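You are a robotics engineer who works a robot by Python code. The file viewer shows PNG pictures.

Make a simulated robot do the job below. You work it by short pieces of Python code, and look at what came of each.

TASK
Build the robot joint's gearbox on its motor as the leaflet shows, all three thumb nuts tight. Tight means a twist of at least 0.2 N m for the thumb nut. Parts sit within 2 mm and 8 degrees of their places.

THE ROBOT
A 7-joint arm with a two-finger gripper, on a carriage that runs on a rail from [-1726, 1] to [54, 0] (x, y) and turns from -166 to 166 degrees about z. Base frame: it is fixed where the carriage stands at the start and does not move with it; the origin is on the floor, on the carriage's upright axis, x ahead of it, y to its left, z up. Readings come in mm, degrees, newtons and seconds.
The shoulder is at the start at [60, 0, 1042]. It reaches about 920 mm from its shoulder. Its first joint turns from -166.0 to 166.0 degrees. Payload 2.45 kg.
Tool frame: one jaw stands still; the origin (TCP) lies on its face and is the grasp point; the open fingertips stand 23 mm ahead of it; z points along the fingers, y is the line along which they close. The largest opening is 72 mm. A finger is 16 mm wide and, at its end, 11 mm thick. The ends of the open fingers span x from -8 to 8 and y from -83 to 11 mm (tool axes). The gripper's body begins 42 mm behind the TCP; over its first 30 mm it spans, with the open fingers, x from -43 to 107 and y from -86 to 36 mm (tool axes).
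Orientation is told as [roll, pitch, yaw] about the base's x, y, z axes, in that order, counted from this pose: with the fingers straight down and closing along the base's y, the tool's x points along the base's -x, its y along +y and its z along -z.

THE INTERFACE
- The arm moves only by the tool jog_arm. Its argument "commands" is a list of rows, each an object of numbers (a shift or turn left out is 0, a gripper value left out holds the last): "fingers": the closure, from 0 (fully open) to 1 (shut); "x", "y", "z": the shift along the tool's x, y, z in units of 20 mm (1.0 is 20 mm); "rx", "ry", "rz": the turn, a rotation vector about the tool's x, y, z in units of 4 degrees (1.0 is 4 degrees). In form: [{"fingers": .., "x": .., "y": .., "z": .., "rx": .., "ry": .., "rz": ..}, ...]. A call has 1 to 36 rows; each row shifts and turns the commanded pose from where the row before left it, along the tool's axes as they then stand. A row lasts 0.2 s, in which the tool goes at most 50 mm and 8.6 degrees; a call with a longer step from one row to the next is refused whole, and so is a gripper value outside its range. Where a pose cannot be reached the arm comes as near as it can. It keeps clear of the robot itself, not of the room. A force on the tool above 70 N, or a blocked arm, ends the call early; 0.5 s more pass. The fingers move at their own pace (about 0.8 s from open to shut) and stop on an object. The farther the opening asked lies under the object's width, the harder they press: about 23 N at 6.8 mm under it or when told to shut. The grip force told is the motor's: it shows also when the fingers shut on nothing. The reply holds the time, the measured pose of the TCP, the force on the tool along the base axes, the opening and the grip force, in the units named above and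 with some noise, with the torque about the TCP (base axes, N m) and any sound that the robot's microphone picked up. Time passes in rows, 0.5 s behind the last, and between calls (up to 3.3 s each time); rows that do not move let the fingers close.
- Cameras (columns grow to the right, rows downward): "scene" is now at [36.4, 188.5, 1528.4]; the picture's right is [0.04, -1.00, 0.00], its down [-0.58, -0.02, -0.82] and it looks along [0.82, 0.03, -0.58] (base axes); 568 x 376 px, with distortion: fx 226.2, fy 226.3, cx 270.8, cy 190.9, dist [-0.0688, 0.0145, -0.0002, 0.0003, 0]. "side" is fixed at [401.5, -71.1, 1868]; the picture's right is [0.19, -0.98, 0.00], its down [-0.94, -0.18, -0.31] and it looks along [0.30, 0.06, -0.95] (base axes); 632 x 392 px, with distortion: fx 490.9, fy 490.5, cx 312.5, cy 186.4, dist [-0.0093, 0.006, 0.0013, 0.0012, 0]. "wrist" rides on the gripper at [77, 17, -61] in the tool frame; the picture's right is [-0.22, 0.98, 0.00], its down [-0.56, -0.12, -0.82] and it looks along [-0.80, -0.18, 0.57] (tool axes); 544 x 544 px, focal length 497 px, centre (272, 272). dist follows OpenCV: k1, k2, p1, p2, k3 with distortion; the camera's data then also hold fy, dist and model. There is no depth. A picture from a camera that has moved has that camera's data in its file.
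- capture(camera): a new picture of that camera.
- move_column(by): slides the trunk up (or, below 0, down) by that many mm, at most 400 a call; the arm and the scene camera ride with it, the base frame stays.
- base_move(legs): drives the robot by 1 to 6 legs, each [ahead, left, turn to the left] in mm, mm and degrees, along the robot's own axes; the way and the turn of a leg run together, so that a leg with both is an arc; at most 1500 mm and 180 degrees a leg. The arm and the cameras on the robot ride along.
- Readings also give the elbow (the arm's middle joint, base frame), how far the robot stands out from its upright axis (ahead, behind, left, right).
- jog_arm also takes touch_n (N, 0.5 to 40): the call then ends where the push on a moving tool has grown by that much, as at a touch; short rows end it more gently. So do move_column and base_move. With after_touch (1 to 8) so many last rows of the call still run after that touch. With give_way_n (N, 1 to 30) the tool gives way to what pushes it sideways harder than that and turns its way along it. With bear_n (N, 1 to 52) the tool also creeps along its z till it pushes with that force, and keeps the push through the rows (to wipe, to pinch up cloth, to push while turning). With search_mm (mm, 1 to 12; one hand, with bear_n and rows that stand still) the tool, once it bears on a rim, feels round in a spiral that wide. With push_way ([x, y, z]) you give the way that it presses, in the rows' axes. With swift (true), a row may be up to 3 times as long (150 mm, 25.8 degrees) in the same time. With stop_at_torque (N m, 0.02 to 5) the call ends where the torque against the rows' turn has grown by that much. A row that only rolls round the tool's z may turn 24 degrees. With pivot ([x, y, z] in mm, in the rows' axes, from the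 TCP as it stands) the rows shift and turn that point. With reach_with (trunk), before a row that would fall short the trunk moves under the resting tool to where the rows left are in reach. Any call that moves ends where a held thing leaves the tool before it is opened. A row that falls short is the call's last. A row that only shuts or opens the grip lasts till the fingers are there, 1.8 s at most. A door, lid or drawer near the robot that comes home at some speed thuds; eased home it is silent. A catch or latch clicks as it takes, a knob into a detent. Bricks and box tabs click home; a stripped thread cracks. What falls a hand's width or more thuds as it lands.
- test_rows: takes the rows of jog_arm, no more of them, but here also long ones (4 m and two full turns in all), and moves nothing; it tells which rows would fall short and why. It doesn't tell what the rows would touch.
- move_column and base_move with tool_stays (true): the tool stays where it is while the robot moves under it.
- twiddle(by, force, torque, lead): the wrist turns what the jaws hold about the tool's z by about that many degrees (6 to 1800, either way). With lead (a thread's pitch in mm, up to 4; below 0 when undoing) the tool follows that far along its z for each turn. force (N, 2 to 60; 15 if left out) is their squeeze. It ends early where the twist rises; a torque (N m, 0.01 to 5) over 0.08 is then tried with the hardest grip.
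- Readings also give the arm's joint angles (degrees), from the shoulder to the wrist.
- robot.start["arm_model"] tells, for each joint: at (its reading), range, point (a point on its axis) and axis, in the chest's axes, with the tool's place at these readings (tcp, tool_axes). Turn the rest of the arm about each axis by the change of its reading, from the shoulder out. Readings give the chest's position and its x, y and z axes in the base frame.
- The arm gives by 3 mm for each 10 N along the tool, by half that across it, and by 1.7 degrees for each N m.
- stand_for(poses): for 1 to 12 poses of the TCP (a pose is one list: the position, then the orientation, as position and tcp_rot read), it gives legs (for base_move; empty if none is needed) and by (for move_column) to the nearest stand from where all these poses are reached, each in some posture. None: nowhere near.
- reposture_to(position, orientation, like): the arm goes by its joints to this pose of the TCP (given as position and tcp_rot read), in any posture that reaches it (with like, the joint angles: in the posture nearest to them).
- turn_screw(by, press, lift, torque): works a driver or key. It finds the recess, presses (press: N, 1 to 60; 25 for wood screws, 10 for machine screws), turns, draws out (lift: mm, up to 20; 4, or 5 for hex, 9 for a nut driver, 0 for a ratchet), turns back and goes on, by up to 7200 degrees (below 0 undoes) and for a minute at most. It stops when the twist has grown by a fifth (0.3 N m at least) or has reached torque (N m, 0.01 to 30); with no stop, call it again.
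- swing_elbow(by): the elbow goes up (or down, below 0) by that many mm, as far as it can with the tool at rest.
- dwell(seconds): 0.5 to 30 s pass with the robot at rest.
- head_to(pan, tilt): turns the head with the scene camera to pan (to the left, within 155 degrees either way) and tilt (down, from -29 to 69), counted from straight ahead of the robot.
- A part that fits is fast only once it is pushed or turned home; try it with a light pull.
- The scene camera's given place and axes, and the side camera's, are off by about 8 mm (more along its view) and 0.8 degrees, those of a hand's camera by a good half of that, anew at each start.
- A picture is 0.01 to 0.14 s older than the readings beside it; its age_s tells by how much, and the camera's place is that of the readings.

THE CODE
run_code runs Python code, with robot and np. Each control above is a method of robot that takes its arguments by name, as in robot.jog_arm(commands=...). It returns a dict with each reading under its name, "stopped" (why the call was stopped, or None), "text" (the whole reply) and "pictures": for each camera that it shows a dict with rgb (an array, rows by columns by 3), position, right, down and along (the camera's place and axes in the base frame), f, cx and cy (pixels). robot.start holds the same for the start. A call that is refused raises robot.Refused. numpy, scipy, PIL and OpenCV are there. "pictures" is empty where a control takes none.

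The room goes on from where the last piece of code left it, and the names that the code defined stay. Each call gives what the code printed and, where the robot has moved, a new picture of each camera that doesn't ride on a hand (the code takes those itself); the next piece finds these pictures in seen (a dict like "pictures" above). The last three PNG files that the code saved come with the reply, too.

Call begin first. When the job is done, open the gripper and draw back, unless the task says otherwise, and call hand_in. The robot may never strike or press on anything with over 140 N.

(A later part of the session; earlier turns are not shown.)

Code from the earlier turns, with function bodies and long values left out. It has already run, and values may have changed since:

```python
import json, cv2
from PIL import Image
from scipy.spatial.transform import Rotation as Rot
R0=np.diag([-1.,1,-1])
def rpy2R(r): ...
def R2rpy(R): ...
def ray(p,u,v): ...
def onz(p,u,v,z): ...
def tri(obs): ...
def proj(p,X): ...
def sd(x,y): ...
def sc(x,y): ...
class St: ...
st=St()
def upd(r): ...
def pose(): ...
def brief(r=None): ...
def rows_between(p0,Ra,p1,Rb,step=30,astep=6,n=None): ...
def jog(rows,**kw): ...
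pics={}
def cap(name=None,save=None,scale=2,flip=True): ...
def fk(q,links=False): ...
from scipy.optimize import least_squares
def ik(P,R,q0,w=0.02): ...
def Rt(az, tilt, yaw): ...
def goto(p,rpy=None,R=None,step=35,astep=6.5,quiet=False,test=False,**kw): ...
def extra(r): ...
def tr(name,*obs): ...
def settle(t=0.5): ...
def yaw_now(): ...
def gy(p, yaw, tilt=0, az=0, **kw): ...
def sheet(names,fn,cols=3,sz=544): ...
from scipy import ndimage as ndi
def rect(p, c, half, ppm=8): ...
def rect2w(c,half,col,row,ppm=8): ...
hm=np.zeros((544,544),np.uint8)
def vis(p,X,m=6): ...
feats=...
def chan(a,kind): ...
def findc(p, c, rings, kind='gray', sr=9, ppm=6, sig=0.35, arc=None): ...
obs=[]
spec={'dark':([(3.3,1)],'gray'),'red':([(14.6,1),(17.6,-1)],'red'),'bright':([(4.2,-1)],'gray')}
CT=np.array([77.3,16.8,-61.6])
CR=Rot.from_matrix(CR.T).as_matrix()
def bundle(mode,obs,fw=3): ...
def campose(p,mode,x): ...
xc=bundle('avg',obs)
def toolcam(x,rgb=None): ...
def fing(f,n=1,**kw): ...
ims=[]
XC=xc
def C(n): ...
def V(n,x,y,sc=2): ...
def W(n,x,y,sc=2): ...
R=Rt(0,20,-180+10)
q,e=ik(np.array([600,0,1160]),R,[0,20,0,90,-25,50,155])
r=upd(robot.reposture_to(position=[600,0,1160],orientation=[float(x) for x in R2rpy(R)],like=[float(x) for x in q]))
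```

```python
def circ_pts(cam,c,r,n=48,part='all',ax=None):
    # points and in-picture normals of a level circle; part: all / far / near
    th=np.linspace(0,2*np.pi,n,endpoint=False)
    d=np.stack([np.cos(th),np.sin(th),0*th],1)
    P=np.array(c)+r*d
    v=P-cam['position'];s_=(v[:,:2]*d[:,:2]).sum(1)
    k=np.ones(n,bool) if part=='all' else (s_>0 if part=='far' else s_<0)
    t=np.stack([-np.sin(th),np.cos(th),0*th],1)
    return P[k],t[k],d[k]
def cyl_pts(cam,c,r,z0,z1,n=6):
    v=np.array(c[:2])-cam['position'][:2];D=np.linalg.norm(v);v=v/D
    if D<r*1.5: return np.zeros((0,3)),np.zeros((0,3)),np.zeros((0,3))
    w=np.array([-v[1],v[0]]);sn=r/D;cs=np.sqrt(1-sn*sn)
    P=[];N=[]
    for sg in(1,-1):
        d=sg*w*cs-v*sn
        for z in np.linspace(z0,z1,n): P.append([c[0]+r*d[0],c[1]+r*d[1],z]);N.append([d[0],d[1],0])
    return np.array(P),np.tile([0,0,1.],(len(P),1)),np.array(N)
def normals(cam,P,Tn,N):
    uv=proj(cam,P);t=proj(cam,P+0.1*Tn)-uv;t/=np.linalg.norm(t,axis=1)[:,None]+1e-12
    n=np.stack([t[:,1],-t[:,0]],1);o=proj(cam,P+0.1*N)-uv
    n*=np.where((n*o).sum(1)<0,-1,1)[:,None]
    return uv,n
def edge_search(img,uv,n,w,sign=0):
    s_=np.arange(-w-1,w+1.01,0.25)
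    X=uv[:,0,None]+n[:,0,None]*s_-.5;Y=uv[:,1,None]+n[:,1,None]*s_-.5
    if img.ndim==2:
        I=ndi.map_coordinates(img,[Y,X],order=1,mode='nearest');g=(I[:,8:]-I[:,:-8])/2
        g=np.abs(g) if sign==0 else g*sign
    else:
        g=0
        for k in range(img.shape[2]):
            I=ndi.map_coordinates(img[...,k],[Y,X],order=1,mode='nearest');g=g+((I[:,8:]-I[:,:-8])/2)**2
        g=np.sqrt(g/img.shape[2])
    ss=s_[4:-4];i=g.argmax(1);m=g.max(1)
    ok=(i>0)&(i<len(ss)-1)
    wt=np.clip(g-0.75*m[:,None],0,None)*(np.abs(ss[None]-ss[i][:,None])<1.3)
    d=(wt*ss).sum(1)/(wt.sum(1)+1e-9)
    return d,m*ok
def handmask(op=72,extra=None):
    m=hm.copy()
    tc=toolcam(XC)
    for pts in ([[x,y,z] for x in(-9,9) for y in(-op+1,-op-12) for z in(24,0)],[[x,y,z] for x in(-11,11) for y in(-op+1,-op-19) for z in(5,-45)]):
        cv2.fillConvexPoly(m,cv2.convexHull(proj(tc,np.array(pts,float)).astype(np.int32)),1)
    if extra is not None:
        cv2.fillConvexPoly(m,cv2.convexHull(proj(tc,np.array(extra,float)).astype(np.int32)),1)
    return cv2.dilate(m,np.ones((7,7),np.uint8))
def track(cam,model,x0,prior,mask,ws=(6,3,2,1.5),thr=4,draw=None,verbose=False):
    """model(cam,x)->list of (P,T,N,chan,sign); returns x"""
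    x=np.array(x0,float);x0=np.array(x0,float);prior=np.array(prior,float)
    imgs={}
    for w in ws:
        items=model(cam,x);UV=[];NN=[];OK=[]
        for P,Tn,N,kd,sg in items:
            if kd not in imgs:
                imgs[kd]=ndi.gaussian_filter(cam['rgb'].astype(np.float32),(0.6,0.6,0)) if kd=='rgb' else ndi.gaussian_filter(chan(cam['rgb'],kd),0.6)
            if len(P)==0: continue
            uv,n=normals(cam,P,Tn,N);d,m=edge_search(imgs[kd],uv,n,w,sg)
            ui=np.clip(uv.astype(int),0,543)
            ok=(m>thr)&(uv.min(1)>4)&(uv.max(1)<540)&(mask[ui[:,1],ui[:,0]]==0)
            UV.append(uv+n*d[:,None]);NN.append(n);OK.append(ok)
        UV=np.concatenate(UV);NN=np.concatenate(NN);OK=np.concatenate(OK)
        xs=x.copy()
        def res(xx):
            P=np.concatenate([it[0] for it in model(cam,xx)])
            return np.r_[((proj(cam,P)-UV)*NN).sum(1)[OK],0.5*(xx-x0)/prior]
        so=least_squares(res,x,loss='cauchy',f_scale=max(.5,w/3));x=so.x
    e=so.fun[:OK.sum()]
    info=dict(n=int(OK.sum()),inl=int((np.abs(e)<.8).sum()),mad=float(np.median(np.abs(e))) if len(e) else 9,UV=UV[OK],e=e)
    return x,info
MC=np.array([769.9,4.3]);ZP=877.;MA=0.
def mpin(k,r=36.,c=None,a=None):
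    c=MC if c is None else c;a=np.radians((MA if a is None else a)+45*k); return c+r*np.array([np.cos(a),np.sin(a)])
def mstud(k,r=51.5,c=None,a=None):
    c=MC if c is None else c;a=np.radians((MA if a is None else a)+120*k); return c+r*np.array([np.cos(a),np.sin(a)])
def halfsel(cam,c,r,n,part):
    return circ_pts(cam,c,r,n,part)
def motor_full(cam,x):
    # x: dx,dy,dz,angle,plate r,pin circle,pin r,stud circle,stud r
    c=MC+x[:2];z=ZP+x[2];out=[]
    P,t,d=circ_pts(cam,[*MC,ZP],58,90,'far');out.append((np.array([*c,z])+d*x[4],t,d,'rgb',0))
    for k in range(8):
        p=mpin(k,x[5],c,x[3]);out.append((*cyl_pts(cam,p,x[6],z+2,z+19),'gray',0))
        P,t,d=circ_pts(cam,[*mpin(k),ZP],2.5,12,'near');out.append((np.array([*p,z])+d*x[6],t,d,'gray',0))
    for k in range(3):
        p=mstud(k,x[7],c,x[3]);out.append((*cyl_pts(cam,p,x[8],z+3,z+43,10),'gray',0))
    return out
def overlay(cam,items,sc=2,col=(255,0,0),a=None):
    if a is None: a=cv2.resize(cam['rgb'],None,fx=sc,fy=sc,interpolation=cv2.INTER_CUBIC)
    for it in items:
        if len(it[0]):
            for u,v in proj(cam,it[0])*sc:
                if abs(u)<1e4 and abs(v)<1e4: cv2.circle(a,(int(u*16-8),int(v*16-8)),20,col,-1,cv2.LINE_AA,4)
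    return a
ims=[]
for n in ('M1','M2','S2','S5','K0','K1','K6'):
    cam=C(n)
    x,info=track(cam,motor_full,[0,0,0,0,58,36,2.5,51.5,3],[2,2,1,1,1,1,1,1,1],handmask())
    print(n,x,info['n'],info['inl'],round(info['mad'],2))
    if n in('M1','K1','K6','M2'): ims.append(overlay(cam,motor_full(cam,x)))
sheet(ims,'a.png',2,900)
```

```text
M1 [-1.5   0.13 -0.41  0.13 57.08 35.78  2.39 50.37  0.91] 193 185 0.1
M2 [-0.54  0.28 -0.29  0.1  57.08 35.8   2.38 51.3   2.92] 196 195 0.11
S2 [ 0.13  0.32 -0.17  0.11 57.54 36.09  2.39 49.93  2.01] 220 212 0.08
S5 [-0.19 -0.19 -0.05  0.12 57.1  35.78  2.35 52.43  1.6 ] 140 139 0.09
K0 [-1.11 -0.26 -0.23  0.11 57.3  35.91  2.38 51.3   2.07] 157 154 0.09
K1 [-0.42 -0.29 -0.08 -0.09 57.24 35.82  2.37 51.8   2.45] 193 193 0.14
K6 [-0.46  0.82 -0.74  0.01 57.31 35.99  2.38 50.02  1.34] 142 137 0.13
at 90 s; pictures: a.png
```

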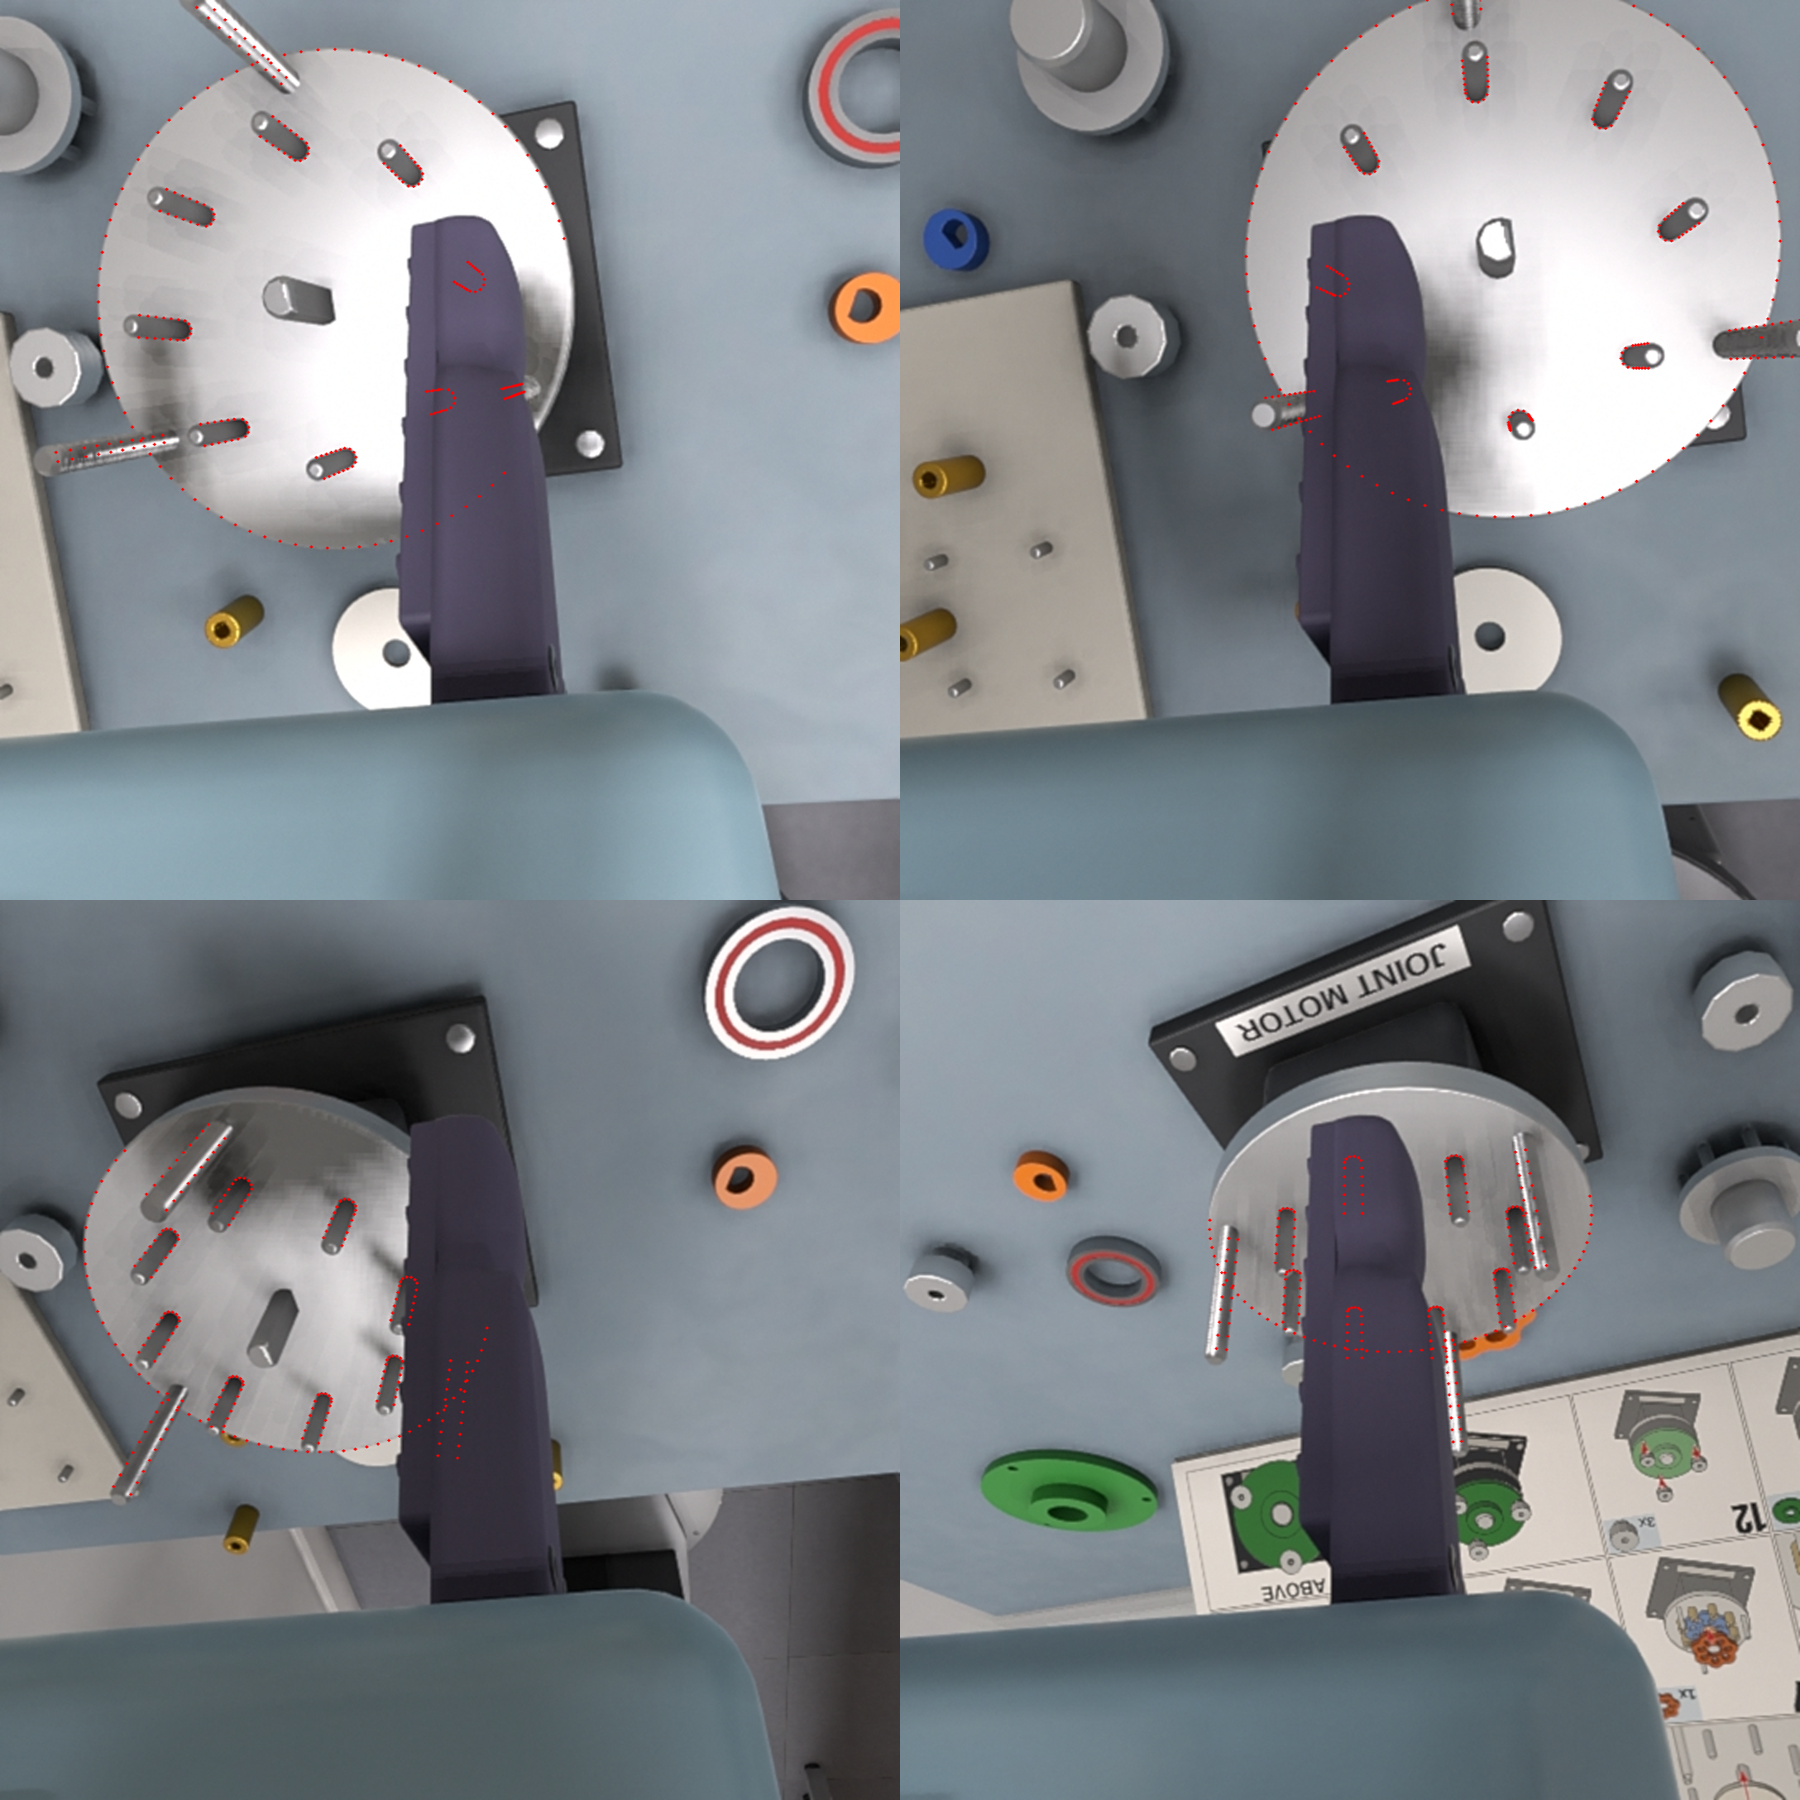

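```python
MC=np.array([769.5,4.4]);ZP=876.2;MA=0.07
def motor_items(cam,pins=range(8),rollers=(),plate=True):
    out=[]
    if plate: out.append((*circ_pts(cam,[*MC,ZP],57.5,90,'far'),'rgb',0))
    for k in pins:
        p=mpin(k);out.append((*cyl_pts(cam,p,2.4,ZP+2,ZP+19),'gray',0));out.append((*circ_pts(cam,[*p,ZP],2.4,12,'near'),'gray',0))
    for k in rollers:
        p=mpin(k);out.append((*cyl_pts(cam,p,6,ZP+2,ZP+18),'gold',-1))
    return out
def rigid(items,x,c):
    R=Rot.from_rotvec(x[3:6],degrees=True).as_matrix()
    return [((P-c)@R.T+c+x[:3],t@R.T,N@R.T,k,s_) for P,t,N,k,s_ in items]
def cam2tcp(cam):
    tc=toolcam(XC);Rc=np.stack([cam['right'],cam['down'],cam['along']],1);Rl=np.stack([tc['right'],tc['down'],tc['along']],1)
    R=Rc@Rl.T; return cam['position']-R@tc['position'],R
def localize(p,items_fn,mask,rp=0.15,tp=1.5,ws=(6,3,2,1.5)):
    cam=C(p);items=items_fn(cam);c=cam2tcp(cam)[0]
    x,info=track(cam,lambda cam,x:rigid(items,x,c),np.zeros(6),[tp]*3+[rp]*3,mask,ws)
    R=Rot.from_rotvec(x[3:6],degrees=True).as_matrix()
    c2=dict(cam);c2['position']=R.T@(cam['position']-c-x[:3])+c
    for k in('right','down','along'): c2[k]=R.T@cam[k]
    return c2,x,info
gy([700,30,1000],0,quiet=True);goto([700,35,965],[0,0,0]);settle()
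log=[];cum=np.zeros(3)
for d in ([0,0,0],[10,0,0],[-10,0,0],[0,10,0],[0,-10,0],[0,0,10],[0,0,-10],[1,0,0],[1,0,0],[0,1,0],[0,1,0],[-2,-2,0],[0,0,0]):
    t=R0.T@np.array(d)/20
    jog([dict(x=float(t[0]),y=float(t[1]),z=float(t[2]))]);cum+=d
    p=cap();c2,x,info=localize(p,motor_items,handmask())
    P,R=cam2tcp(c2);Pc,_=cam2tcp(campose(p,'cam',XC));Pf,Rf=fk(st.r['joint angles'])
    print(d,'true-cmd',P-cum,R2rpy(R),'| read-true',pose()[0]-P,'| cam-true',Pc-P,'| fk-true',Pf-P,info['inl'])
```

```text
t 97.2 pos [699.2, 34.3, 963.2] rot [0.0, -0.3, 0.0] F [0.6, -0.1, 0.3] T [-0.01, 0.01, 0.0] open 71.9 ff 0.2  
[0, 0, 0] true-cmd [699.53  33.34 963.79] [ 0.22 -0.53  0.13] | read-true [-0.33  0.86 -0.19] | cam-true [0.76 1.57 0.58] | fk-true [ 0.05  1.43 -0.64] 107
[10, 0, 0] true-cmd [699.39  33.38 963.59] [ 0.14 -0.38  0.15] | read-true [ 0.41  1.12 -0.39] | cam-true [0.26 1.41 0.18] | fk-true [ 0.15  1.63 -0.68] 118
[-10, 0, 0] true-cmd [698.87  33.88 963.82] [ 0.18 -0.52  0.14] | read-true [ 0.13  1.12 -0.02] | cam-true [1.29 2.2  0.68] | fk-true [ 0.4   2.03 -0.61] 104
[0, 10, 0] true-cmd [698.61  33.65 964.19] [ 0.01 -0.37  0.12] | read-true [-0.01  1.15  0.01] | cam-true [0.48 0.55 0.96] | fk-true [ 0.48  0.48 -0.16] 112
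[0, -10, 0] true-cmd [698.14  33.08 963.83] [ 0.23 -0.47  0.15] | read-true [0.36 0.92 0.47] | cam-true [2.18 2.43 1.32] | fk-true [ 0.51  1.03 -0.44] 109
[0, 0, 10] true-cmd [699.58  33.04 964.62] [ 0.15 -0.47  0.1 ] | read-true [-0.98  0.46  0.08] | cam-true [0.88 2.28 0.3 ] | fk-true [ 0.13  0.82 -0.54] 122
[0, 0, -10] true-cmd [699.25  33.1  963.89] [ 0.2  -0.48  0.18] | read-true [ 0.35 -0.3   1.31] | cam-true [1.33 4.02 0.84] | fk-true [ 0.21  1.52 -0.57] 108
[1, 0, 0] true-cmd [699.3   33.18 963.88] [ 0.17 -0.5   0.11] | read-true [0.8  1.32 0.12] | cam-true [0.31 1.63 0.99] | fk-true [ 0.17  2.02 -0.74] 111
[1, 0, 0] true-cmd [699.34  33.21 964.02] [ 0.16 -0.47  0.12] | read-true [0.36 1.69 0.68] | cam-true [-0.1   1.64  0.75] | fk-true [ 0.24  0.85 -0.71] 112
[0, 1, 0] true-cmd [699.2   33.26 963.89] [ 0.16 -0.48  0.16] | read-true [ 0.7   0.34 -1.09] | cam-true [0.09 2.28 0.7 ] | fk-true [ 0.23  0.93 -0.53] 106
[0, 1, 0] true-cmd [699.2   33.21 963.94] [ 0.2  -0.48  0.15] | read-true [ 0.2   0.59 -0.44] | cam-true [1.14 0.71 0.36] | fk-true [ 0.17  1.   -0.58] 107
[-2, -2, 0] true-cmd [699.08  32.9  963.83] [ 0.19 -0.47  0.13] | read-true [-1.08  1.5  -0.93] | cam-true [1.34 2.25 1.21] | fk-true [ 0.08  0.97 -1.2 ] 113
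[0, 0, 0] true-cmd [699.21  33.11 963.84] [ 0.18 -0.5   0.13] | read-true [-1.11  1.59 -0.84] | cam-true [1.31 2.25 1.3 ] | fk-true [ 0.16  0.82 -0.3 ] 111
at 105 s; pictures: scene, side
```

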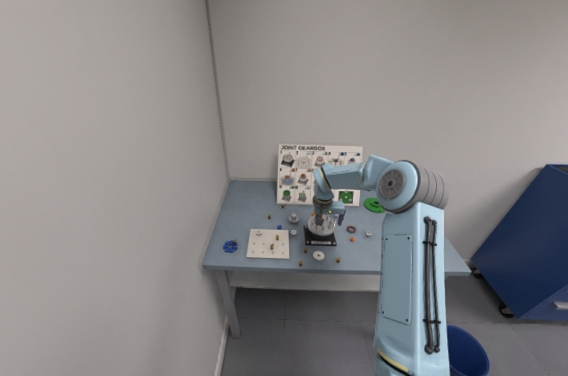

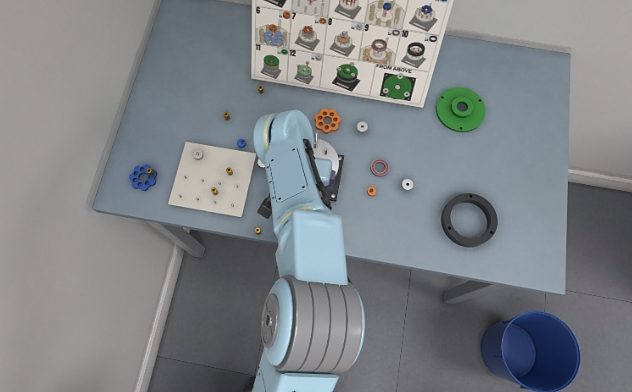

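```python
def rmean(Rs,w):
    return Rot.from_matrix(np.array(Rs)).mean(weights=w).as_matrix()
def meas(r=None):
    r=r or st.r
    Pf,Rf=fk(r['joint angles'])
    return 0.5*(np.array(r['position'])+Pf), rmean([rpy2R(r['tcp_rot']),Rot.from_matrix(Rf).as_matrix()],[.4,.6])
def fuse(P,R,vp,vr):
    k=st.vp/(st.vp+vp); st.P=st.P+k*(P-st.P); st.vp*=1-k
    k=st.vr/(st.vr+vr); st.R=st.R@Rot.from_rotvec(k*Rot.from_matrix(st.R.T@R).as_rotvec()).as_matrix(); st.vr*=1-k
def reset():
    st.P,st.R=meas(); st.vp=0.3; st.vr=0.012
reset()
def pose(): return st.P.copy(),st.R.copy()
def jog(rows,free=None,**kw):
    r=upd(robot.jog_arm(commands=rows,**kw))
    P,R=st.P.copy(),st.R.copy();dist=0;ang=0
    for w in rows:
        t=20*np.array([w.get('x',0),w.get('y',0),w.get('z',0)]);rv=4*np.array([w.get('rx',0),w.get('ry',0),w.get('rz',0)])
        P=P+R@t;R=R@Rot.from_rotvec(rv,degrees=True).as_matrix();dist+=np.linalg.norm(t);ang+=np.linalg.norm(rv)
    Pm,Rm=meas()
    odd=r['stopped'] or 'out of reach' in r['text'] or any(k in kw for k in('bear_n','give_way_n','pivot','search_mm'))
    if free is False or (free is None and (odd or np.linalg.norm(Pm-P)>4)):
        reset(); st.odd=True
    else:
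        st.odd=False
        st.P,st.R=P,R
        if dist>0 or ang>0:
            st.vp+=0.01+(0.004*dist)**2+(0.004*ang)**2; st.vr+=0.0002+(0.0005*dist)**2+(0.001*ang)**2
            if free is None and np.linalg.norm(r['wrist_force'])<3.5: fuse(Pm,Rm,0.3,0.012)
    return r
def cap(name=None,save=None,scale=2,flip=False):
    r=robot.capture(camera='wrist'); p=r['pictures']['wrist']
    p['tcp']=pose(); p['op']=st.r['opening']; p['q']=st.r['joint angles']; p['new']=True
    if name: pics[name]=p
    if save:
        im=Image.fromarray(p['rgb'])
        if flip: im=im.rotate(180)
        im.resize((int(544*scale),)*2,Image.LANCZOS).save(save)
    return p
def C(n):
    p=pics[n] if isinstance(n,str) else n
    return campose(p,0.8 if p.get('new') else 'avg',XC)
cal=[]
def calview(yaw,back,side,z,tilt=0):
    a=np.radians(yaw);f=np.array([np.cos(a),np.sin(a)]);l=np.array([-f[1],f[0]])
    xy=MC-back*f+side*l
    gy([*xy,z],yaw,tilt,yaw+180,quiet=True);settle()
    n='H%d'%len(cal);p=cap(n);cal.append(n)
    c2,x,info=localize(p,motor_items,handmask(),rp=0.3,tp=2.5)
    print(n,yaw,st.P,x,info['inl'],round(info['mad'],2),st.r['joint angles'])
for a in [(0,20,35,965),(0,70,-45,965),(0,10,-30,1000,20),(45,20,35,965),(90,20,35,965),(90,60,-40,965),(135,20,35,965),(90,10,30,990,20),(-45,20,35,965),(-90,20,35,965),(-90,60,-40,965),(-135,20,35,965),(-175,20,35,965),(-175,20,-40,965),(-175,0,30,990,25)]:
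    calview(*a)
```

```text
H0 0 [749.48  39.92 964.47] [ 0.18  1.13 -0.14  0.05  0.12 -0.14] 120 0.16 [10.5, 53.5, 28.6, 68.2, -46.7, 76.2, -2.3]
H1 0 [699.51 -40.63 965.66] [ 0.01  1.16 -1.45 -0.23  0.07 -0.03] 154 0.11 [22.0, 47.1, 31.0, 83.0, -45.1, 67.4, -2.9]
H2 0 [ 759.63  -26.22 1000.33] [-0.81  1.18 -1.09 -0.41 -0.04  0.05] 134 0.16 [6.7, 66.1, 18.0, 32.2, -61.7, 129.2, -43.3]
H3 45 [731.02  14.88 965.22] [-0.7   1.28 -0.47 -0.28 -0.06 -0.07] 119 0.13 [18.0, 52.7, 37.2, 74.5, -53.4, 74.7, -43.0]
H4 90 [734.16 -15.59 964.9 ] [-0.84  0.92 -0.58 -0.1  -0.17  0.03] 123 0.15 [23.6, 55.1, 44.0, 73.8, -60.7, 77.9, -88.6]
H5 90 [809.74 -55.34 964.73] [-1.34  0.56 -0.1  -0.07 -0.23 -0.09] 132 0.12 [16.0, 66.3, 37.8, 42.5, -63.4, 94.4, -109.3]
H6 135 [758.47 -34.23 964.99] [-1.07  0.35 -0.22 -0.02 -0.19 -0.06] 120 0.16 [23.6, 59.2, 46.1, 65.4, -65.2, 84.0, -139.0]
H7 90 [739.85  -5.71 990.31] [-0.13  1.04  0.09 -0.1   0.15 -0.15] 137 0.14 [11.1, 51.9, 32.1, 70.4, -72.3, 87.9, -86.6]
H8 -45 [780.04  43.1  964.74] [ 0.31  0.26  0.51  0.01  0.25 -0.15] 120 0.11 [5.9, 57.3, 22.4, 57.6, -43.3, 80.9, 36.3]
H9 -90 [804.41  24.36 964.75] [ 0.62 -0.19 -0.17  0.09  0.05 -0.24] 136 0.12 [3.1, 61.2, 14.4, 46.7, -38.6, 87.4, 72.0]
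H10 -90 [729.3   64.34 964.6 ] [ 1.07 -0.31 -0.55  0.15  0.19 -0.19] 137 0.12 [3.4, 48.8, 17.3, 74.4, -34.2, 69.4, 86.8]
H11 -135 [808.48  -6.11 965.67] [-0.15 -0.28 -0.13  0.2  -0.13 -0.11] 136 0.14 [2.1, 61.8, 4.7, 44.5, -30.0, 88.1, 110.6]
H12 -175 [792.45 -29.05 965.31] [-0.83 -0.14 -0.07  0.19 -0.08 -0.11] 136 0.13 [2.0, 57.9, -1.0, 52.9, -22.4, 81.6, 148.9]
H13 -175 [786.41  45.88 964.5 ] [-0.74 -0.37  0.62  0.28 -0.28 -0.05] 120 0.13 [-4.7, 57.4, -2.1, 54.4, -21.3, 81.0, 154.9]
H14 -175 [771.7  -25.55 990.34] [-0.77  0.3  -0.25  0.08 -0.18 -0.07] 163 0.11 [2.5, 42.2, -1.1, 84.1, -0.2, 33.8, 156.6]
at 138 s; pictures: scene, side
```

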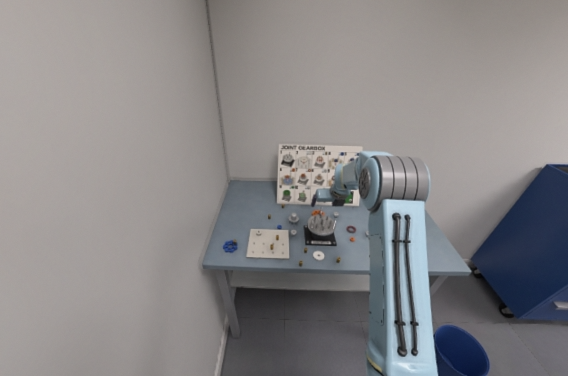

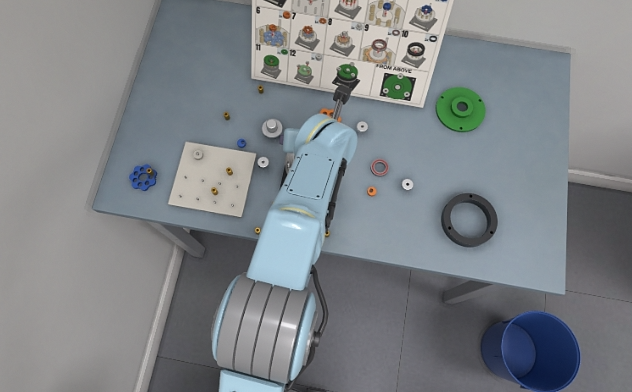

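```python
data=[]
for n in cal+['M1','M2','S2','S5','K0','K1','K6']:
    p=pics[n];c2,x,info=localize(p,motor_items,handmask(),rp=0.3,tp=2.5)
    img=ndi.gaussian_filter(chan(p['rgb'],'gray'),0.6);mask=handmask()
    it=motor_items(c2);P=np.concatenate([i[0] for i in it]);Tn=np.concatenate([i[1] for i in it]);N=np.concatenate([i[2] for i in it])
    kind=np.concatenate([np.full(len(i[0]),j==0) for j,i in enumerate(it)])
    uv,nn=normals(c2,P,Tn,N);d,m=edge_search(img,uv,nn,1.5);ui=np.clip(uv.astype(int),0,543)
    ok=(m>4)&(uv.min(1)>4)&(uv.max(1)<540)&(mask[ui[:,1],ui[:,0]]==0)&(np.abs(d)<.8)
    data.append((n,P[ok],(uv+nn*d[:,None])[ok],nn[ok],N[ok],kind[ok]))
vn=[d[0] for d in data]+sorted({o[1] for o in obs}-{d[0] for d in data})
fl=sorted({o[0] for o in obs})
base={n:campose(pics[n],0.8 if pics[n].get('new') else 'avg',np.zeros(7)) for n in vn}
def camx(n,x,e):
    b=base[n];Rc=np.stack([b['right'],b['down'],b['along']],1);Rtool=Rc@CR.T;t=b['position']-Rtool@CT
    Rtool=Rot.from_rotvec(e[3:],degrees=True).as_matrix()@Rtool;t=t+e[:3]
    R2=Rtool@CR@Rot.from_rotvec(x[3:6],degrees=True).as_matrix()
    return dict(position=t+Rtool@(CT+x[:3]),right=R2[:,0],down=R2[:,1],along=R2[:,2],f=496.8*(1+x[6]/100),cx=272,cy=272)
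nv=len(vn)
def res(z):
    x=z[:7];m=z[7:14];E=z[14:14+6*nv].reshape(-1,6);F=z[14+6*nv:].reshape(-1,3);out=[]
    cs={n:camx(n,x,E[i]) for i,n in enumerate(vn)}
    Rm=Rot.from_rotvec([0,0,m[3]],degrees=True).as_matrix();c=np.array([*MC,ZP])
    for n,P,UV,NN,N,kind in data:
        Q=P+N*np.where(kind,m[4],m[5])[:,None]
        Q=((Q-c)*(1+m[6]/100))@Rm.T+c+m[:3]
        out.append(((proj(cs[n],Q)-UV)*NN).sum(1)/0.4)
    for f,n,uv in obs: out.append((proj(cs[n],F[fl.index(f)])[0]-uv)/0.3)
    for i,n in enumerate(vn):
        sp=0.35 if pics[n].get('new') else 0.5
        out.append(E[i]/np.array([sp]*3+[0.08]*3))
    out.append([x[6]/0.3,m[6]/0.5])
    return np.concatenate(out)
z0=np.r_[XC,np.zeros(7),np.zeros(6*nv),np.concatenate([feats[f][0] for f in fl])]
so=least_squares(res,z0,max_nfev=8)
sdv=np.sqrt(np.diag(np.linalg.inv(so.jac.T@so.jac)))
print('XC',so.x[:7],sdv[:7]);print('motor',so.x[7:14],sdv[7:14])
E=so.x[14:14+6*nv].reshape(-1,6);print(E[:15]);print(E[:15].std(0),E[15:].std(0))
for i,f in enumerate(fl): print(f,so.x[14+6*nv+3*i:][:3])
```

```text
Traceback (most recent call last):
  File "code23", line 36, in <module>
    sdv=np.sqrt(np.diag(np.linalg.inv(so.jac.T@so.jac)))
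                        ~~~~~~~~~~~~~^^^^^^^^^^^^^^^^^
numpy.linalg.LinAlgError: Singular matrix
at 138 s; pictures: none, as the robot has not moved
```

```python
print(np.where(np.abs(so.jac).sum(0)==0),len(z0),nv,fl,[(f,sum(o[0]==f for o in obs)) for f in fl],so.status,so.cost)
print([ (d[0],len(d[1]),d[5].sum()) for d in data])
print(so.x[:14])
```

```text
(array([236, 237, 238, 239, 240, 241, 242, 243, 244, 245, 246, 247, 248, 249, 250, 251, 252, 253, 254, 255, 256, 257, 258, 259]),) 260 33 ['bear', 'bolt1', 'bolt2', 'bolt3', 'n1', 'n2', 'n3', 'rh1'] [('bear', 6), ('bolt1', 3), ('bolt2', 3), ('bolt3', 3), ('n1', 8), ('n2', 3), ('n3', 5), ('rh1', 3)] 0 495592019.6033678
[('H0', 118, np.int64(24)), ('H1', 153, np.int64(18)), ('H2', 133, np.int64(40)), ('H3', 117, np.int64(25)), ('H4', 118, np.int64(26)), ('H5', 131, np.int64(20)), ('H6', 121, np.int64(26)), ('H7', 135, np.int64(41)), ('H8', 117, np.int64(23)), ('H9', 136, np.int64(31)), ('H10', 137, np.int64(23)), ('H11', 136, np.int64(31)), ('H12', 135, np.int64(33)), ('H13', 119, np.int64(28)), ('H14', 162, np.int64(40)), ('M1', 166, np.int64(60)), ('M2', 167, np.int64(62)), ('S2', 178, np.int64(70)), ('S5', 120, np.int64(24)), ('K0', 140, np.int64(31)), ('K1', 156, np.int64(41)), ('K6', 97, np.int64(24))]
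[  -4.05 -239.36  362.87   72.25   53.98  -31.47 -100.49   65.97  -57.25 -220.79  764.03 -377.35  415.44  -74.92]
at 138 s; pictures: none, as the robot has not moved
```

```python
XC=XC[:7]
z0=np.r_[XC,np.zeros(7),np.zeros(6*nv),np.concatenate([feats[f][0] for f in fl])]
so=least_squares(res,z0,max_nfev=8)
sdv=np.sqrt(np.diag(np.linalg.inv(so.jac.T@so.jac)))
print('XC',so.x[:7],sdv[:7]);print('motor',so.x[7:14],sdv[7:14],so.cost)
E=so.x[14:14+6*nv].reshape(-1,6);print(E[:15]);print(E[:15].std(0),E[15:].std(0))
for i,f in enumerate(fl): print(f,so.x[14+6*nv+3*i:][:3])
```

```text
XC [-2.23  3.91 -0.59 -0.16 -0.09  0.32 -0.02] [0.18 0.13 0.32 0.03 0.04 0.03 0.08]
motor [-0.25  0.43  0.25 -0.09 -0.05  0.01 -0.11] [0.09 0.08 0.32 0.04 0.01 0.   0.1 ] 461.400106938384
[[ 0.08 -0.2  -0.06 -0.14  0.    0.02]
 [ 0.08  0.    1.02  0.09 -0.03 -0.03]
 [ 0.47  0.06  0.61  0.19  0.02 -0.07]
 [ 0.35 -0.03  0.17  0.07  0.   -0.06]
 [-0.01 -0.06  0.27 -0.   -0.   -0.1 ]
 [ 0.31  0.2  -0.08 -0.02  0.05  0.01]
 [ 0.08  0.01  0.02  0.02  0.   -0.03]
 [-0.35 -0.24 -0.3  -0.04 -0.12  0.06]
 [ 0.23  0.18 -0.57  0.04 -0.05  0.03]
 [-0.29  0.15 -0.05  0.02  0.09  0.12]
 [-0.57  0.36  0.37 -0.03 -0.04  0.11]
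 [-0.09 -0.1  -0.    0.03  0.1   0.  ]
 [ 0.18 -0.07 -0.22 -0.01 -0.    0.01]
 [ 0.04  0.05 -0.71 -0.1   0.06 -0.04]
 [ 0.21 -0.32 -0.09 -0.    0.02  0.03]]
[0.27 0.17 0.42 0.08 0.05 0.06] [0.42 0.25 0.37 0.03 0.04 0.03]
bear [ 810.96 -144.08  809.23]
bolt1 [723.14  60.64 813.11]
bolt2 [722.98 -51.21 813.17]
bolt3 [815.09 -51.07 813.01]
n1 [771.08 117.79 822.13]
n2 [898.28 -89.52 822.11]
n3 [ 776.75 -209.34  822.27]
rh1 [ 692.7  -309.44  826.75]
at 138 s; pictures: none, as the robot has not moved
```

```python
XC=so.x[:7].copy();MC=MC+so.x[7:9];ZP+=so.x[9];MA+=so.x[10];print(MC,ZP,MA)
def rel(d,n=None,step=30,**kw):
    P,R=pose();d=np.array(d,float)
    if n is None: n=int(max(1,np.ceil(np.linalg.norm(d)/step)))
    r=jog(rows_between(P,R,P+d,R,n=n),**kw); return r
def down(dz,touch=2.5,step=1.5,show=True):
    n=int(min(36,max(1,np.ceil(dz/step))))
    r=rel([0,0,-dz],n=n,touch_n=touch)
    if show: brief(r);extra(r)
    return r
gy([660,-170,985],-90,quiet=True);gy([660,-170,900],0,quiet=True);fing(0.9)
goto([660,-170,835],[0,0,0])
r=down(16,step=0.8);print(st.P)
r=settle(1);print(r['text'])
```

```text
[769.25   4.83] 876.4492200420901 -0.02354070196075725
t 146.3 pos [660.0, -169.3, 833.8] rot [0.0, 0.0, -0.1] F [-0.1, 0.6, -0.8] T [0.01, 0.0, 0.02] open 5.9 ff 0.1  
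t 150.2 pos [661.6, -170.7, 822.6] rot [0.0, 0.0, -0.1] F [-0.6, 0.3, 0.1] T [-0.02, 0.01, 0.01] open 5.9 ff 0.1 STOP stopped in row 17: the force on the tool changed by as much as was asked; the commanded pose now lies on the row's line, as far along as the tool got
   >> stopped in row 17: the force on the tool changed by as much as was asked; the commanded pose now lies on the row's line, as far along as the tool got
[ 661.83 -170.35  823.06]
t: 151.2
position: [661.6, -170.7, 822.6]
tcp_rot: [0.0, 0.0, -0.1]
wrist_force: [0.2, 0.5, 0.0]
mean force: [0.21, -0.21, 0.21]
torque: [0.03, 0.04, -0.02]
opening: 5.9
finger_force: 0.0
joint angles: [35.6, 59.0, 30.1, 89.2, -52.4, 49.8, -1.0]
elbow: [416.8, -195.0, 1223.5]
trunk travel left (down, up): [-525.0, 65.0]
robot x, y, heading: [48.6, -2.7, 0.0]
stands out: [667.0, 1987.0, 229.0, 271.0]
chest position: [52.6, 0.2, 1042.3]
chest axes: [[1.0, 0.0, 0.0], [0.0, 1.0, 0.0], [0.0, 0.0, 1.0]]
head pan, tilt: [2.3, 35.3]
at 151 s; pictures: scene, side
```

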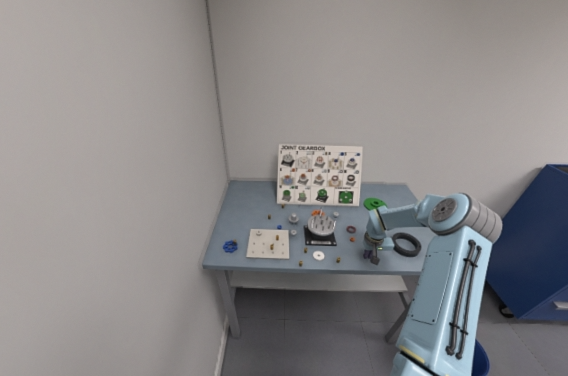

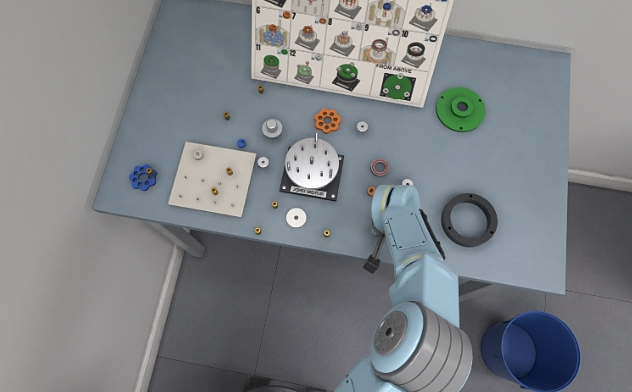

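```python
def force(t=0.5):
    r=settle(t); return np.array(r['mean force'])
for i in range(5):
    rel([0,0,-0.5]); F=force(); print(st.P,meas()[0],F)
    if F[2]>5: break
rel([0,0,40]); brief()
```

```text
[ 661.83 -170.35  822.82] [ 661.83 -170.35  823.06] [-0.06 -0.14 -0.01]
[ 661.46 -170.35  822.97] [ 660.57 -170.27  824.13] [-1.04  0.21  3.05]
[ 661.46 -170.35  822.47] [ 660.72 -170.23  824.17] [-0.38  0.    4.69]
[ 661.46 -170.35  821.97] [ 660.72 -170.23  824.17] [-0.55  0.    4.57]
[ 661.46 -170.35  821.47] [ 660.72 -170.23  824.17] [-0.41 -0.07  4.49]
t 156.4 pos [659.3, -171.0, 859.8] rot [-0.1, 0.0, -0.1] F [-0.2, -0.1, -0.7] T [0.01, 0.0, -0.03] open 5.9 ff 0.0
at 156 s; pictures: scene, side
```

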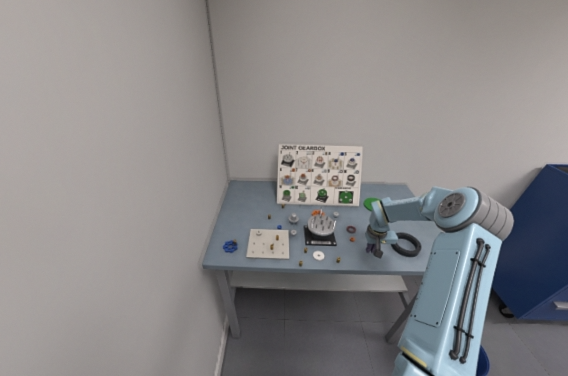

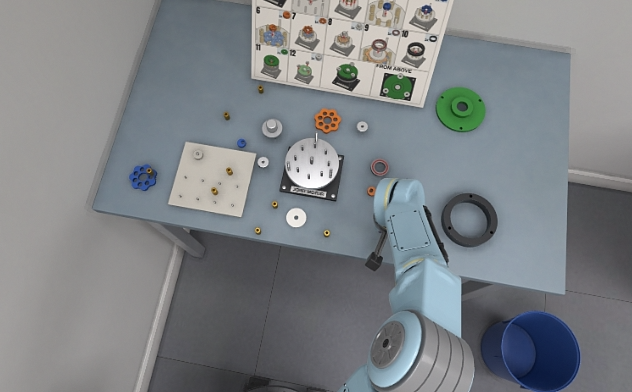

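```python
print(st.P,meas(),st.odd,st.r['position'],fk(st.r['joint angles'])[0])
settle();print(st.r['position'],fk(st.r['joint angles'])[0])
p=cap('T1','a.png');print(cam2tcp(campose(p,'cam',XC))[0])
cam=C(p)
print(findc(cam,[811,-144,809.2],*spec['red'],sr=4),findc(cam,[776.75,-209.3,822.2],[(3.3,1),(12.3,0)],sr=4))
goto([660,-170,826],[0,0,0]);print(st.P)
for i in range(7):
    rel([0,0,-1]); F=force(); print(st.P,st.r['position'],fk(st.r['joint angles'])[0],F,st.odd);extra(st.r)
    if F[2]>12: break
rel([0,0,40]); brief();print(st.P,st.odd)
```

```text
[ 661.02 -170.51  861.09] (array([ 660.24, -170.79,  860.41]), array([[-1.,  0., -0.],
       [ 0.,  1., -0.],
       [ 0., -0., -1.]])) False [659.3, -171.0, 859.8] [ 661.18 -170.58  861.02]
[659.3, -170.8, 859.6] [ 661.09 -170.6   861.1 ]
[ 660.52 -170.19  861.1 ]
(array([ 812.05, -144.45,  809.2 ]), np.float64(4.5061891301401475)) (array([ 778.21, -210.12,  822.2 ]), np.float64(2.442521633751878))
t 157.6 pos [659.1, -169.6, 826.7] rot [0.0, 0.1, -0.1] F [0.2, 0.2, 0.3] T [-0.02, 0.01, 0.02] open 5.9 ff 0.0  
[ 659.86 -169.88  826.04]
[ 659.88 -169.86  825.02] [659.6, -169.8, 824.3] [ 660.25 -169.8   825.63] [0.17 0.1  0.11] False
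   >> mean force: [0.17, 0.1, 0.11]
[ 659.75 -169.75  824.09] [658.5, -169.2, 824.3] [ 660.17 -169.4   824.41] [-0.16  0.18 -0.08] False
   >> mean force: [-0.16, 0.18, -0.08]
[ 659.64 -169.64  823.21] [658.4, -169.3, 823.8] [ 660.05 -169.19  823.52] [ 0.17 -0.05  0.86] False
   >> mean force: [0.17, -0.05, 0.86]
[ 659.56 -169.57  822.49] [658.4, -169.3, 823.8] [ 660.05 -169.19  823.52] [-0.23  0.23  2.43] False
   >> mean force: [-0.23, 0.23, 2.43]
[ 659.56 -169.57  821.49] [658.4, -169.3, 823.8] [ 660.52 -169.49  824.01] [-0.31 -0.38  4.87] False
   >> mean force: [-0.31, -0.38, 4.87]
[ 659.56 -169.57  820.49] [658.4, -169.3, 823.8] [ 660.44 -169.49  824.07] [-0.93 -0.3   7.23] False
   >> mean force: [-0.93, -0.3, 7.23]
[ 659.38 -169.39  824.01] [658.4, -169.3, 823.8] [ 660.32 -169.28  824.13] [-0.79 -0.11  9.06] True
   >> mean force: [-0.79, -0.11, 9.06]
t 164.6 pos [659.0, -170.2, 858.1] rot [0.0, 0.0, -0.2] F [0.4, 0.6, 0.1] T [0.02, -0.02, 0.02] open 5.9 ff 0.1  
[ 658.6  -170.76  858.68] True
at 165 s; pictures: scene, side, a.png
```

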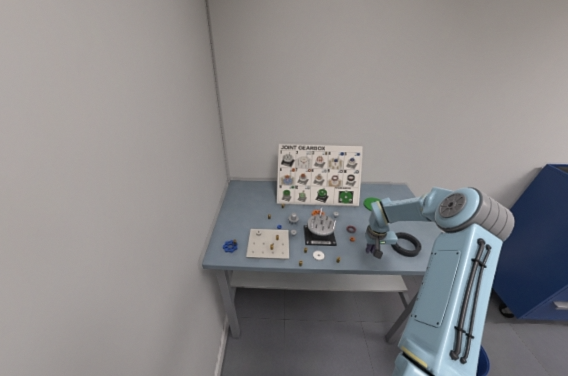

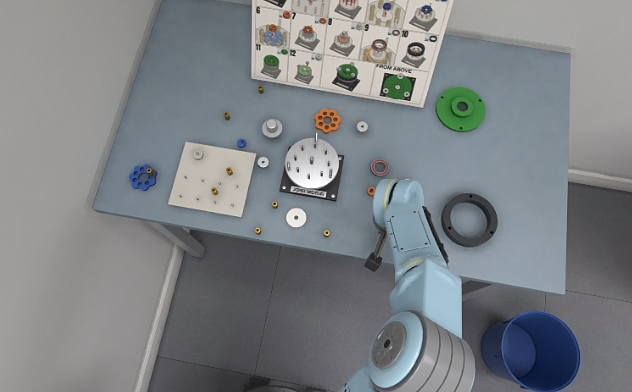

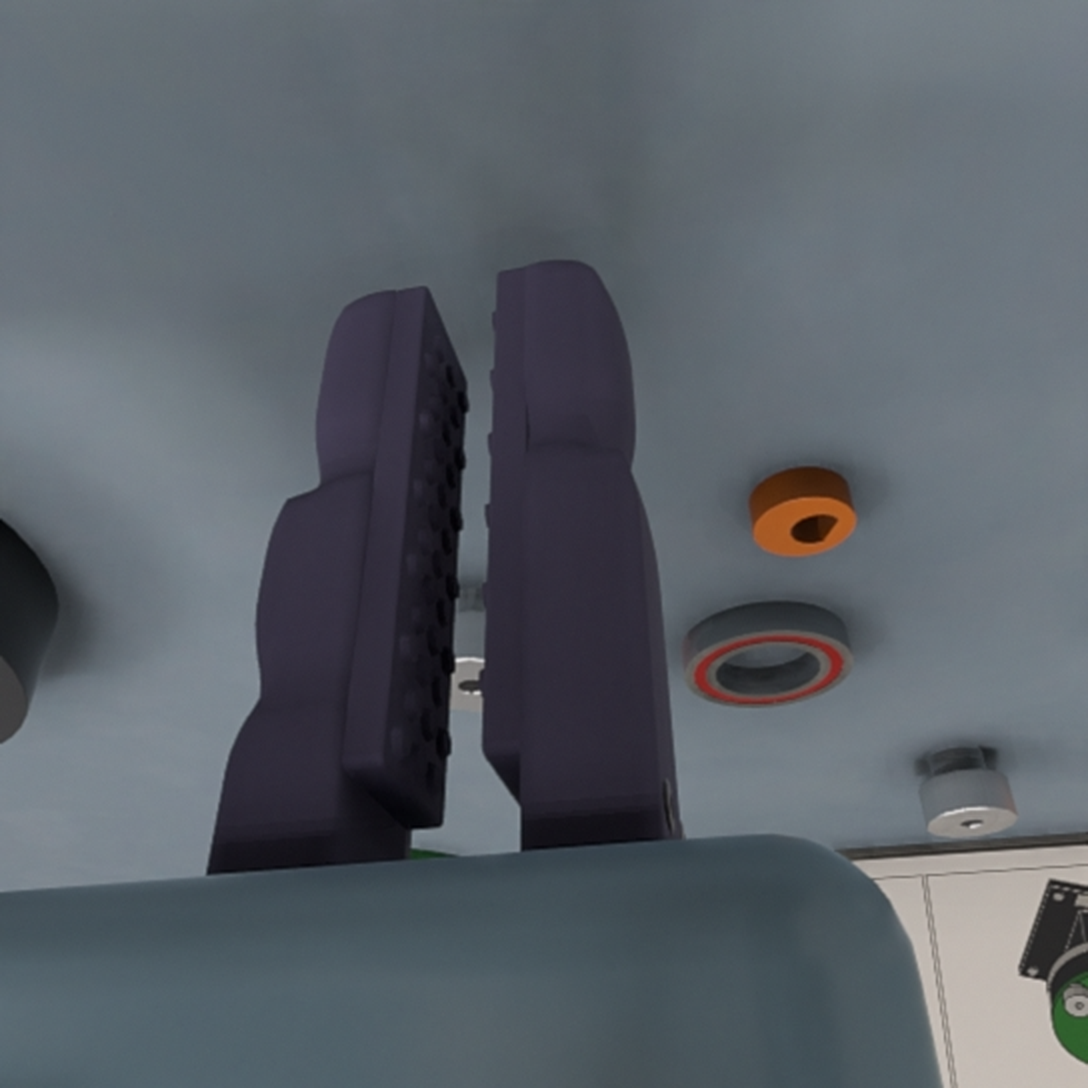

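```python
ZT=800.6
def jog(rows,free=None,**kw):
    r=upd(robot.jog_arm(commands=rows,**kw))
    P,R=st.P.copy(),st.R.copy();dist=0;ang=0
    for w in rows:
        t=20*np.array([w.get('x',0),w.get('y',0),w.get('z',0)]);rv=4*np.array([w.get('rx',0),w.get('ry',0),w.get('rz',0)])
        P=P+R@t;R=R@Rot.from_rotvec(rv,degrees=True).as_matrix();dist+=np.linalg.norm(t);ang+=np.linalg.norm(rv)
    Pm,Rm=meas();F=np.linalg.norm(r['wrist_force'])
    odd=r['stopped'] or 'out of reach' in r['text'] or any(k in kw for k in('bear_n','give_way_n','pivot','search_mm'))
    if free is False or (free is None and (odd or np.linalg.norm(Pm-P)>3.5+0.5*F)):
        reset(); st.odd=True
    else:
        st.odd=False
        st.P,st.R=P,R
        if dist>0 or ang>0:
            st.vp+=0.01+(0.004*dist)**2+(0.004*ang)**2; st.vr+=0.0002+(0.0005*dist)**2+(0.001*ang)**2
            if free is None and F<3.0 and dist+ang>3: fuse(Pm,Rm,0.3,0.012)
    return r
gy([640,-200,1050],0,quiet=True)
gy([680,-200,1060],-180,15,-19.6)
r=upd(robot.move_column(by=-80));reset();print(r['text'])
AZ=-19.6;u=np.array([np.cos(np.radians(AZ)),np.sin(np.radians(AZ)),0]);SH=np.array([112,0,0.])
def tipat(tip,R,loc): return np.array(tip)-R@np.array(loc,float)
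RL=Rt(AZ,55,-180+AZ)
for rad in (888,892,896):
    tip=SH+u*rad+[0,0,808]
    print(rad,tipat(tip,RL,[-8,0,23]));goto(tipat(tip,RL,[-8,0,23]),R=RL,test=True)
```

```text
t 169.7 pos [659.1, -199.3, 1055.1] rot [14.1, -5.0, -90.7] F [0.2, -0.1, -0.4] T [0.01, 0.01, 0.02] open 5.9 ff 0.1  
t 172.9 pos [680.5, -201.6, 1060.9] rot [5.1, 14.3, -179.4] F [-1.0, -0.3, -0.1] T [0.0, -0.01, 0.0] open 5.9 ff 0.0  
t: 174.4
position: [679.5, -200.8, 981.4]
tcp_rot: [5.1, 14.3, -179.3]
wrist_force: [0.4, 0.2, -0.5]
torque: [-0.03, 0.06, 0.06]
opening: 5.9
finger_force: 0.0
joint angles: [17.5, 33.1, -2.9, 86.0, -11.8, 53.3, 144.8]
elbow: [354.4, -78.4, 1280.5]
trunk travel left (down, up): [-445.0, 145.0]
robot x, y, heading: [48.6, -2.7, 0.0]
stands out: [716.0, 1987.0, 229.0, 250.0]
chest position: [49.9, 0.1, 961.4]
chest axes: [[1.0, 0.0, 0.0], [0.0, 1.0, 0.0], [0.0, 0.0, 1.0]]
head pan, tilt: [2.3, 35.3]
888 [ 935.12 -293.1   827.75]
every row is in reach
892 [ 938.89 -294.44  827.75]
every row is in reach
896 [ 942.66 -295.78  827.75]
every row is in reach
at 174 s; pictures: scene, side
```

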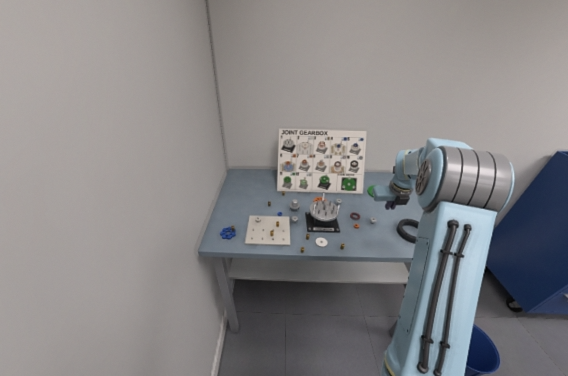

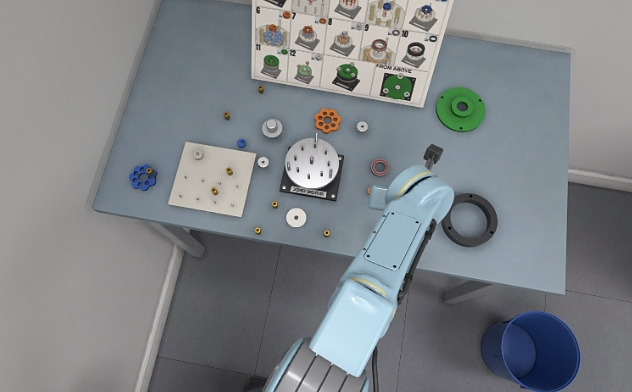

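```python
st.yaw=-180+AZ
fing(0.96)
tip=SH+u*875+[0,0,860]
goto(tipat(tip,RL,[-8,0,23]),R=RL);print(st.r['joint angles'],st.r['elbow']);settle()
p=cap('G1','a.png');cam=C(p)
X,sc_=findc(cam,[992,-313,820],[(13,1),(25,-1)],'green',sr=5);print(X,sc_)
Image.fromarray(rect(cam,[992,-313,809],70,7)).save('b.png')
```

```text
t 177.6 pos [922.6, -289.8, 878.6] rot [-0.2, 54.8, 160.2] F [-0.6, 0.2, 0.2] T [0.03, 0.02, 0.01] open 2.1 ff 0.0  
[15.4, 71.2, -14.1, 39.4, 24.3, 18.9, 158.0] [490.6, -115.1, 1054.9]
[ 990.65 -312.33  820.  ] 2.655337043416184
at 178 s; pictures: scene, side, a.png, b.png
```

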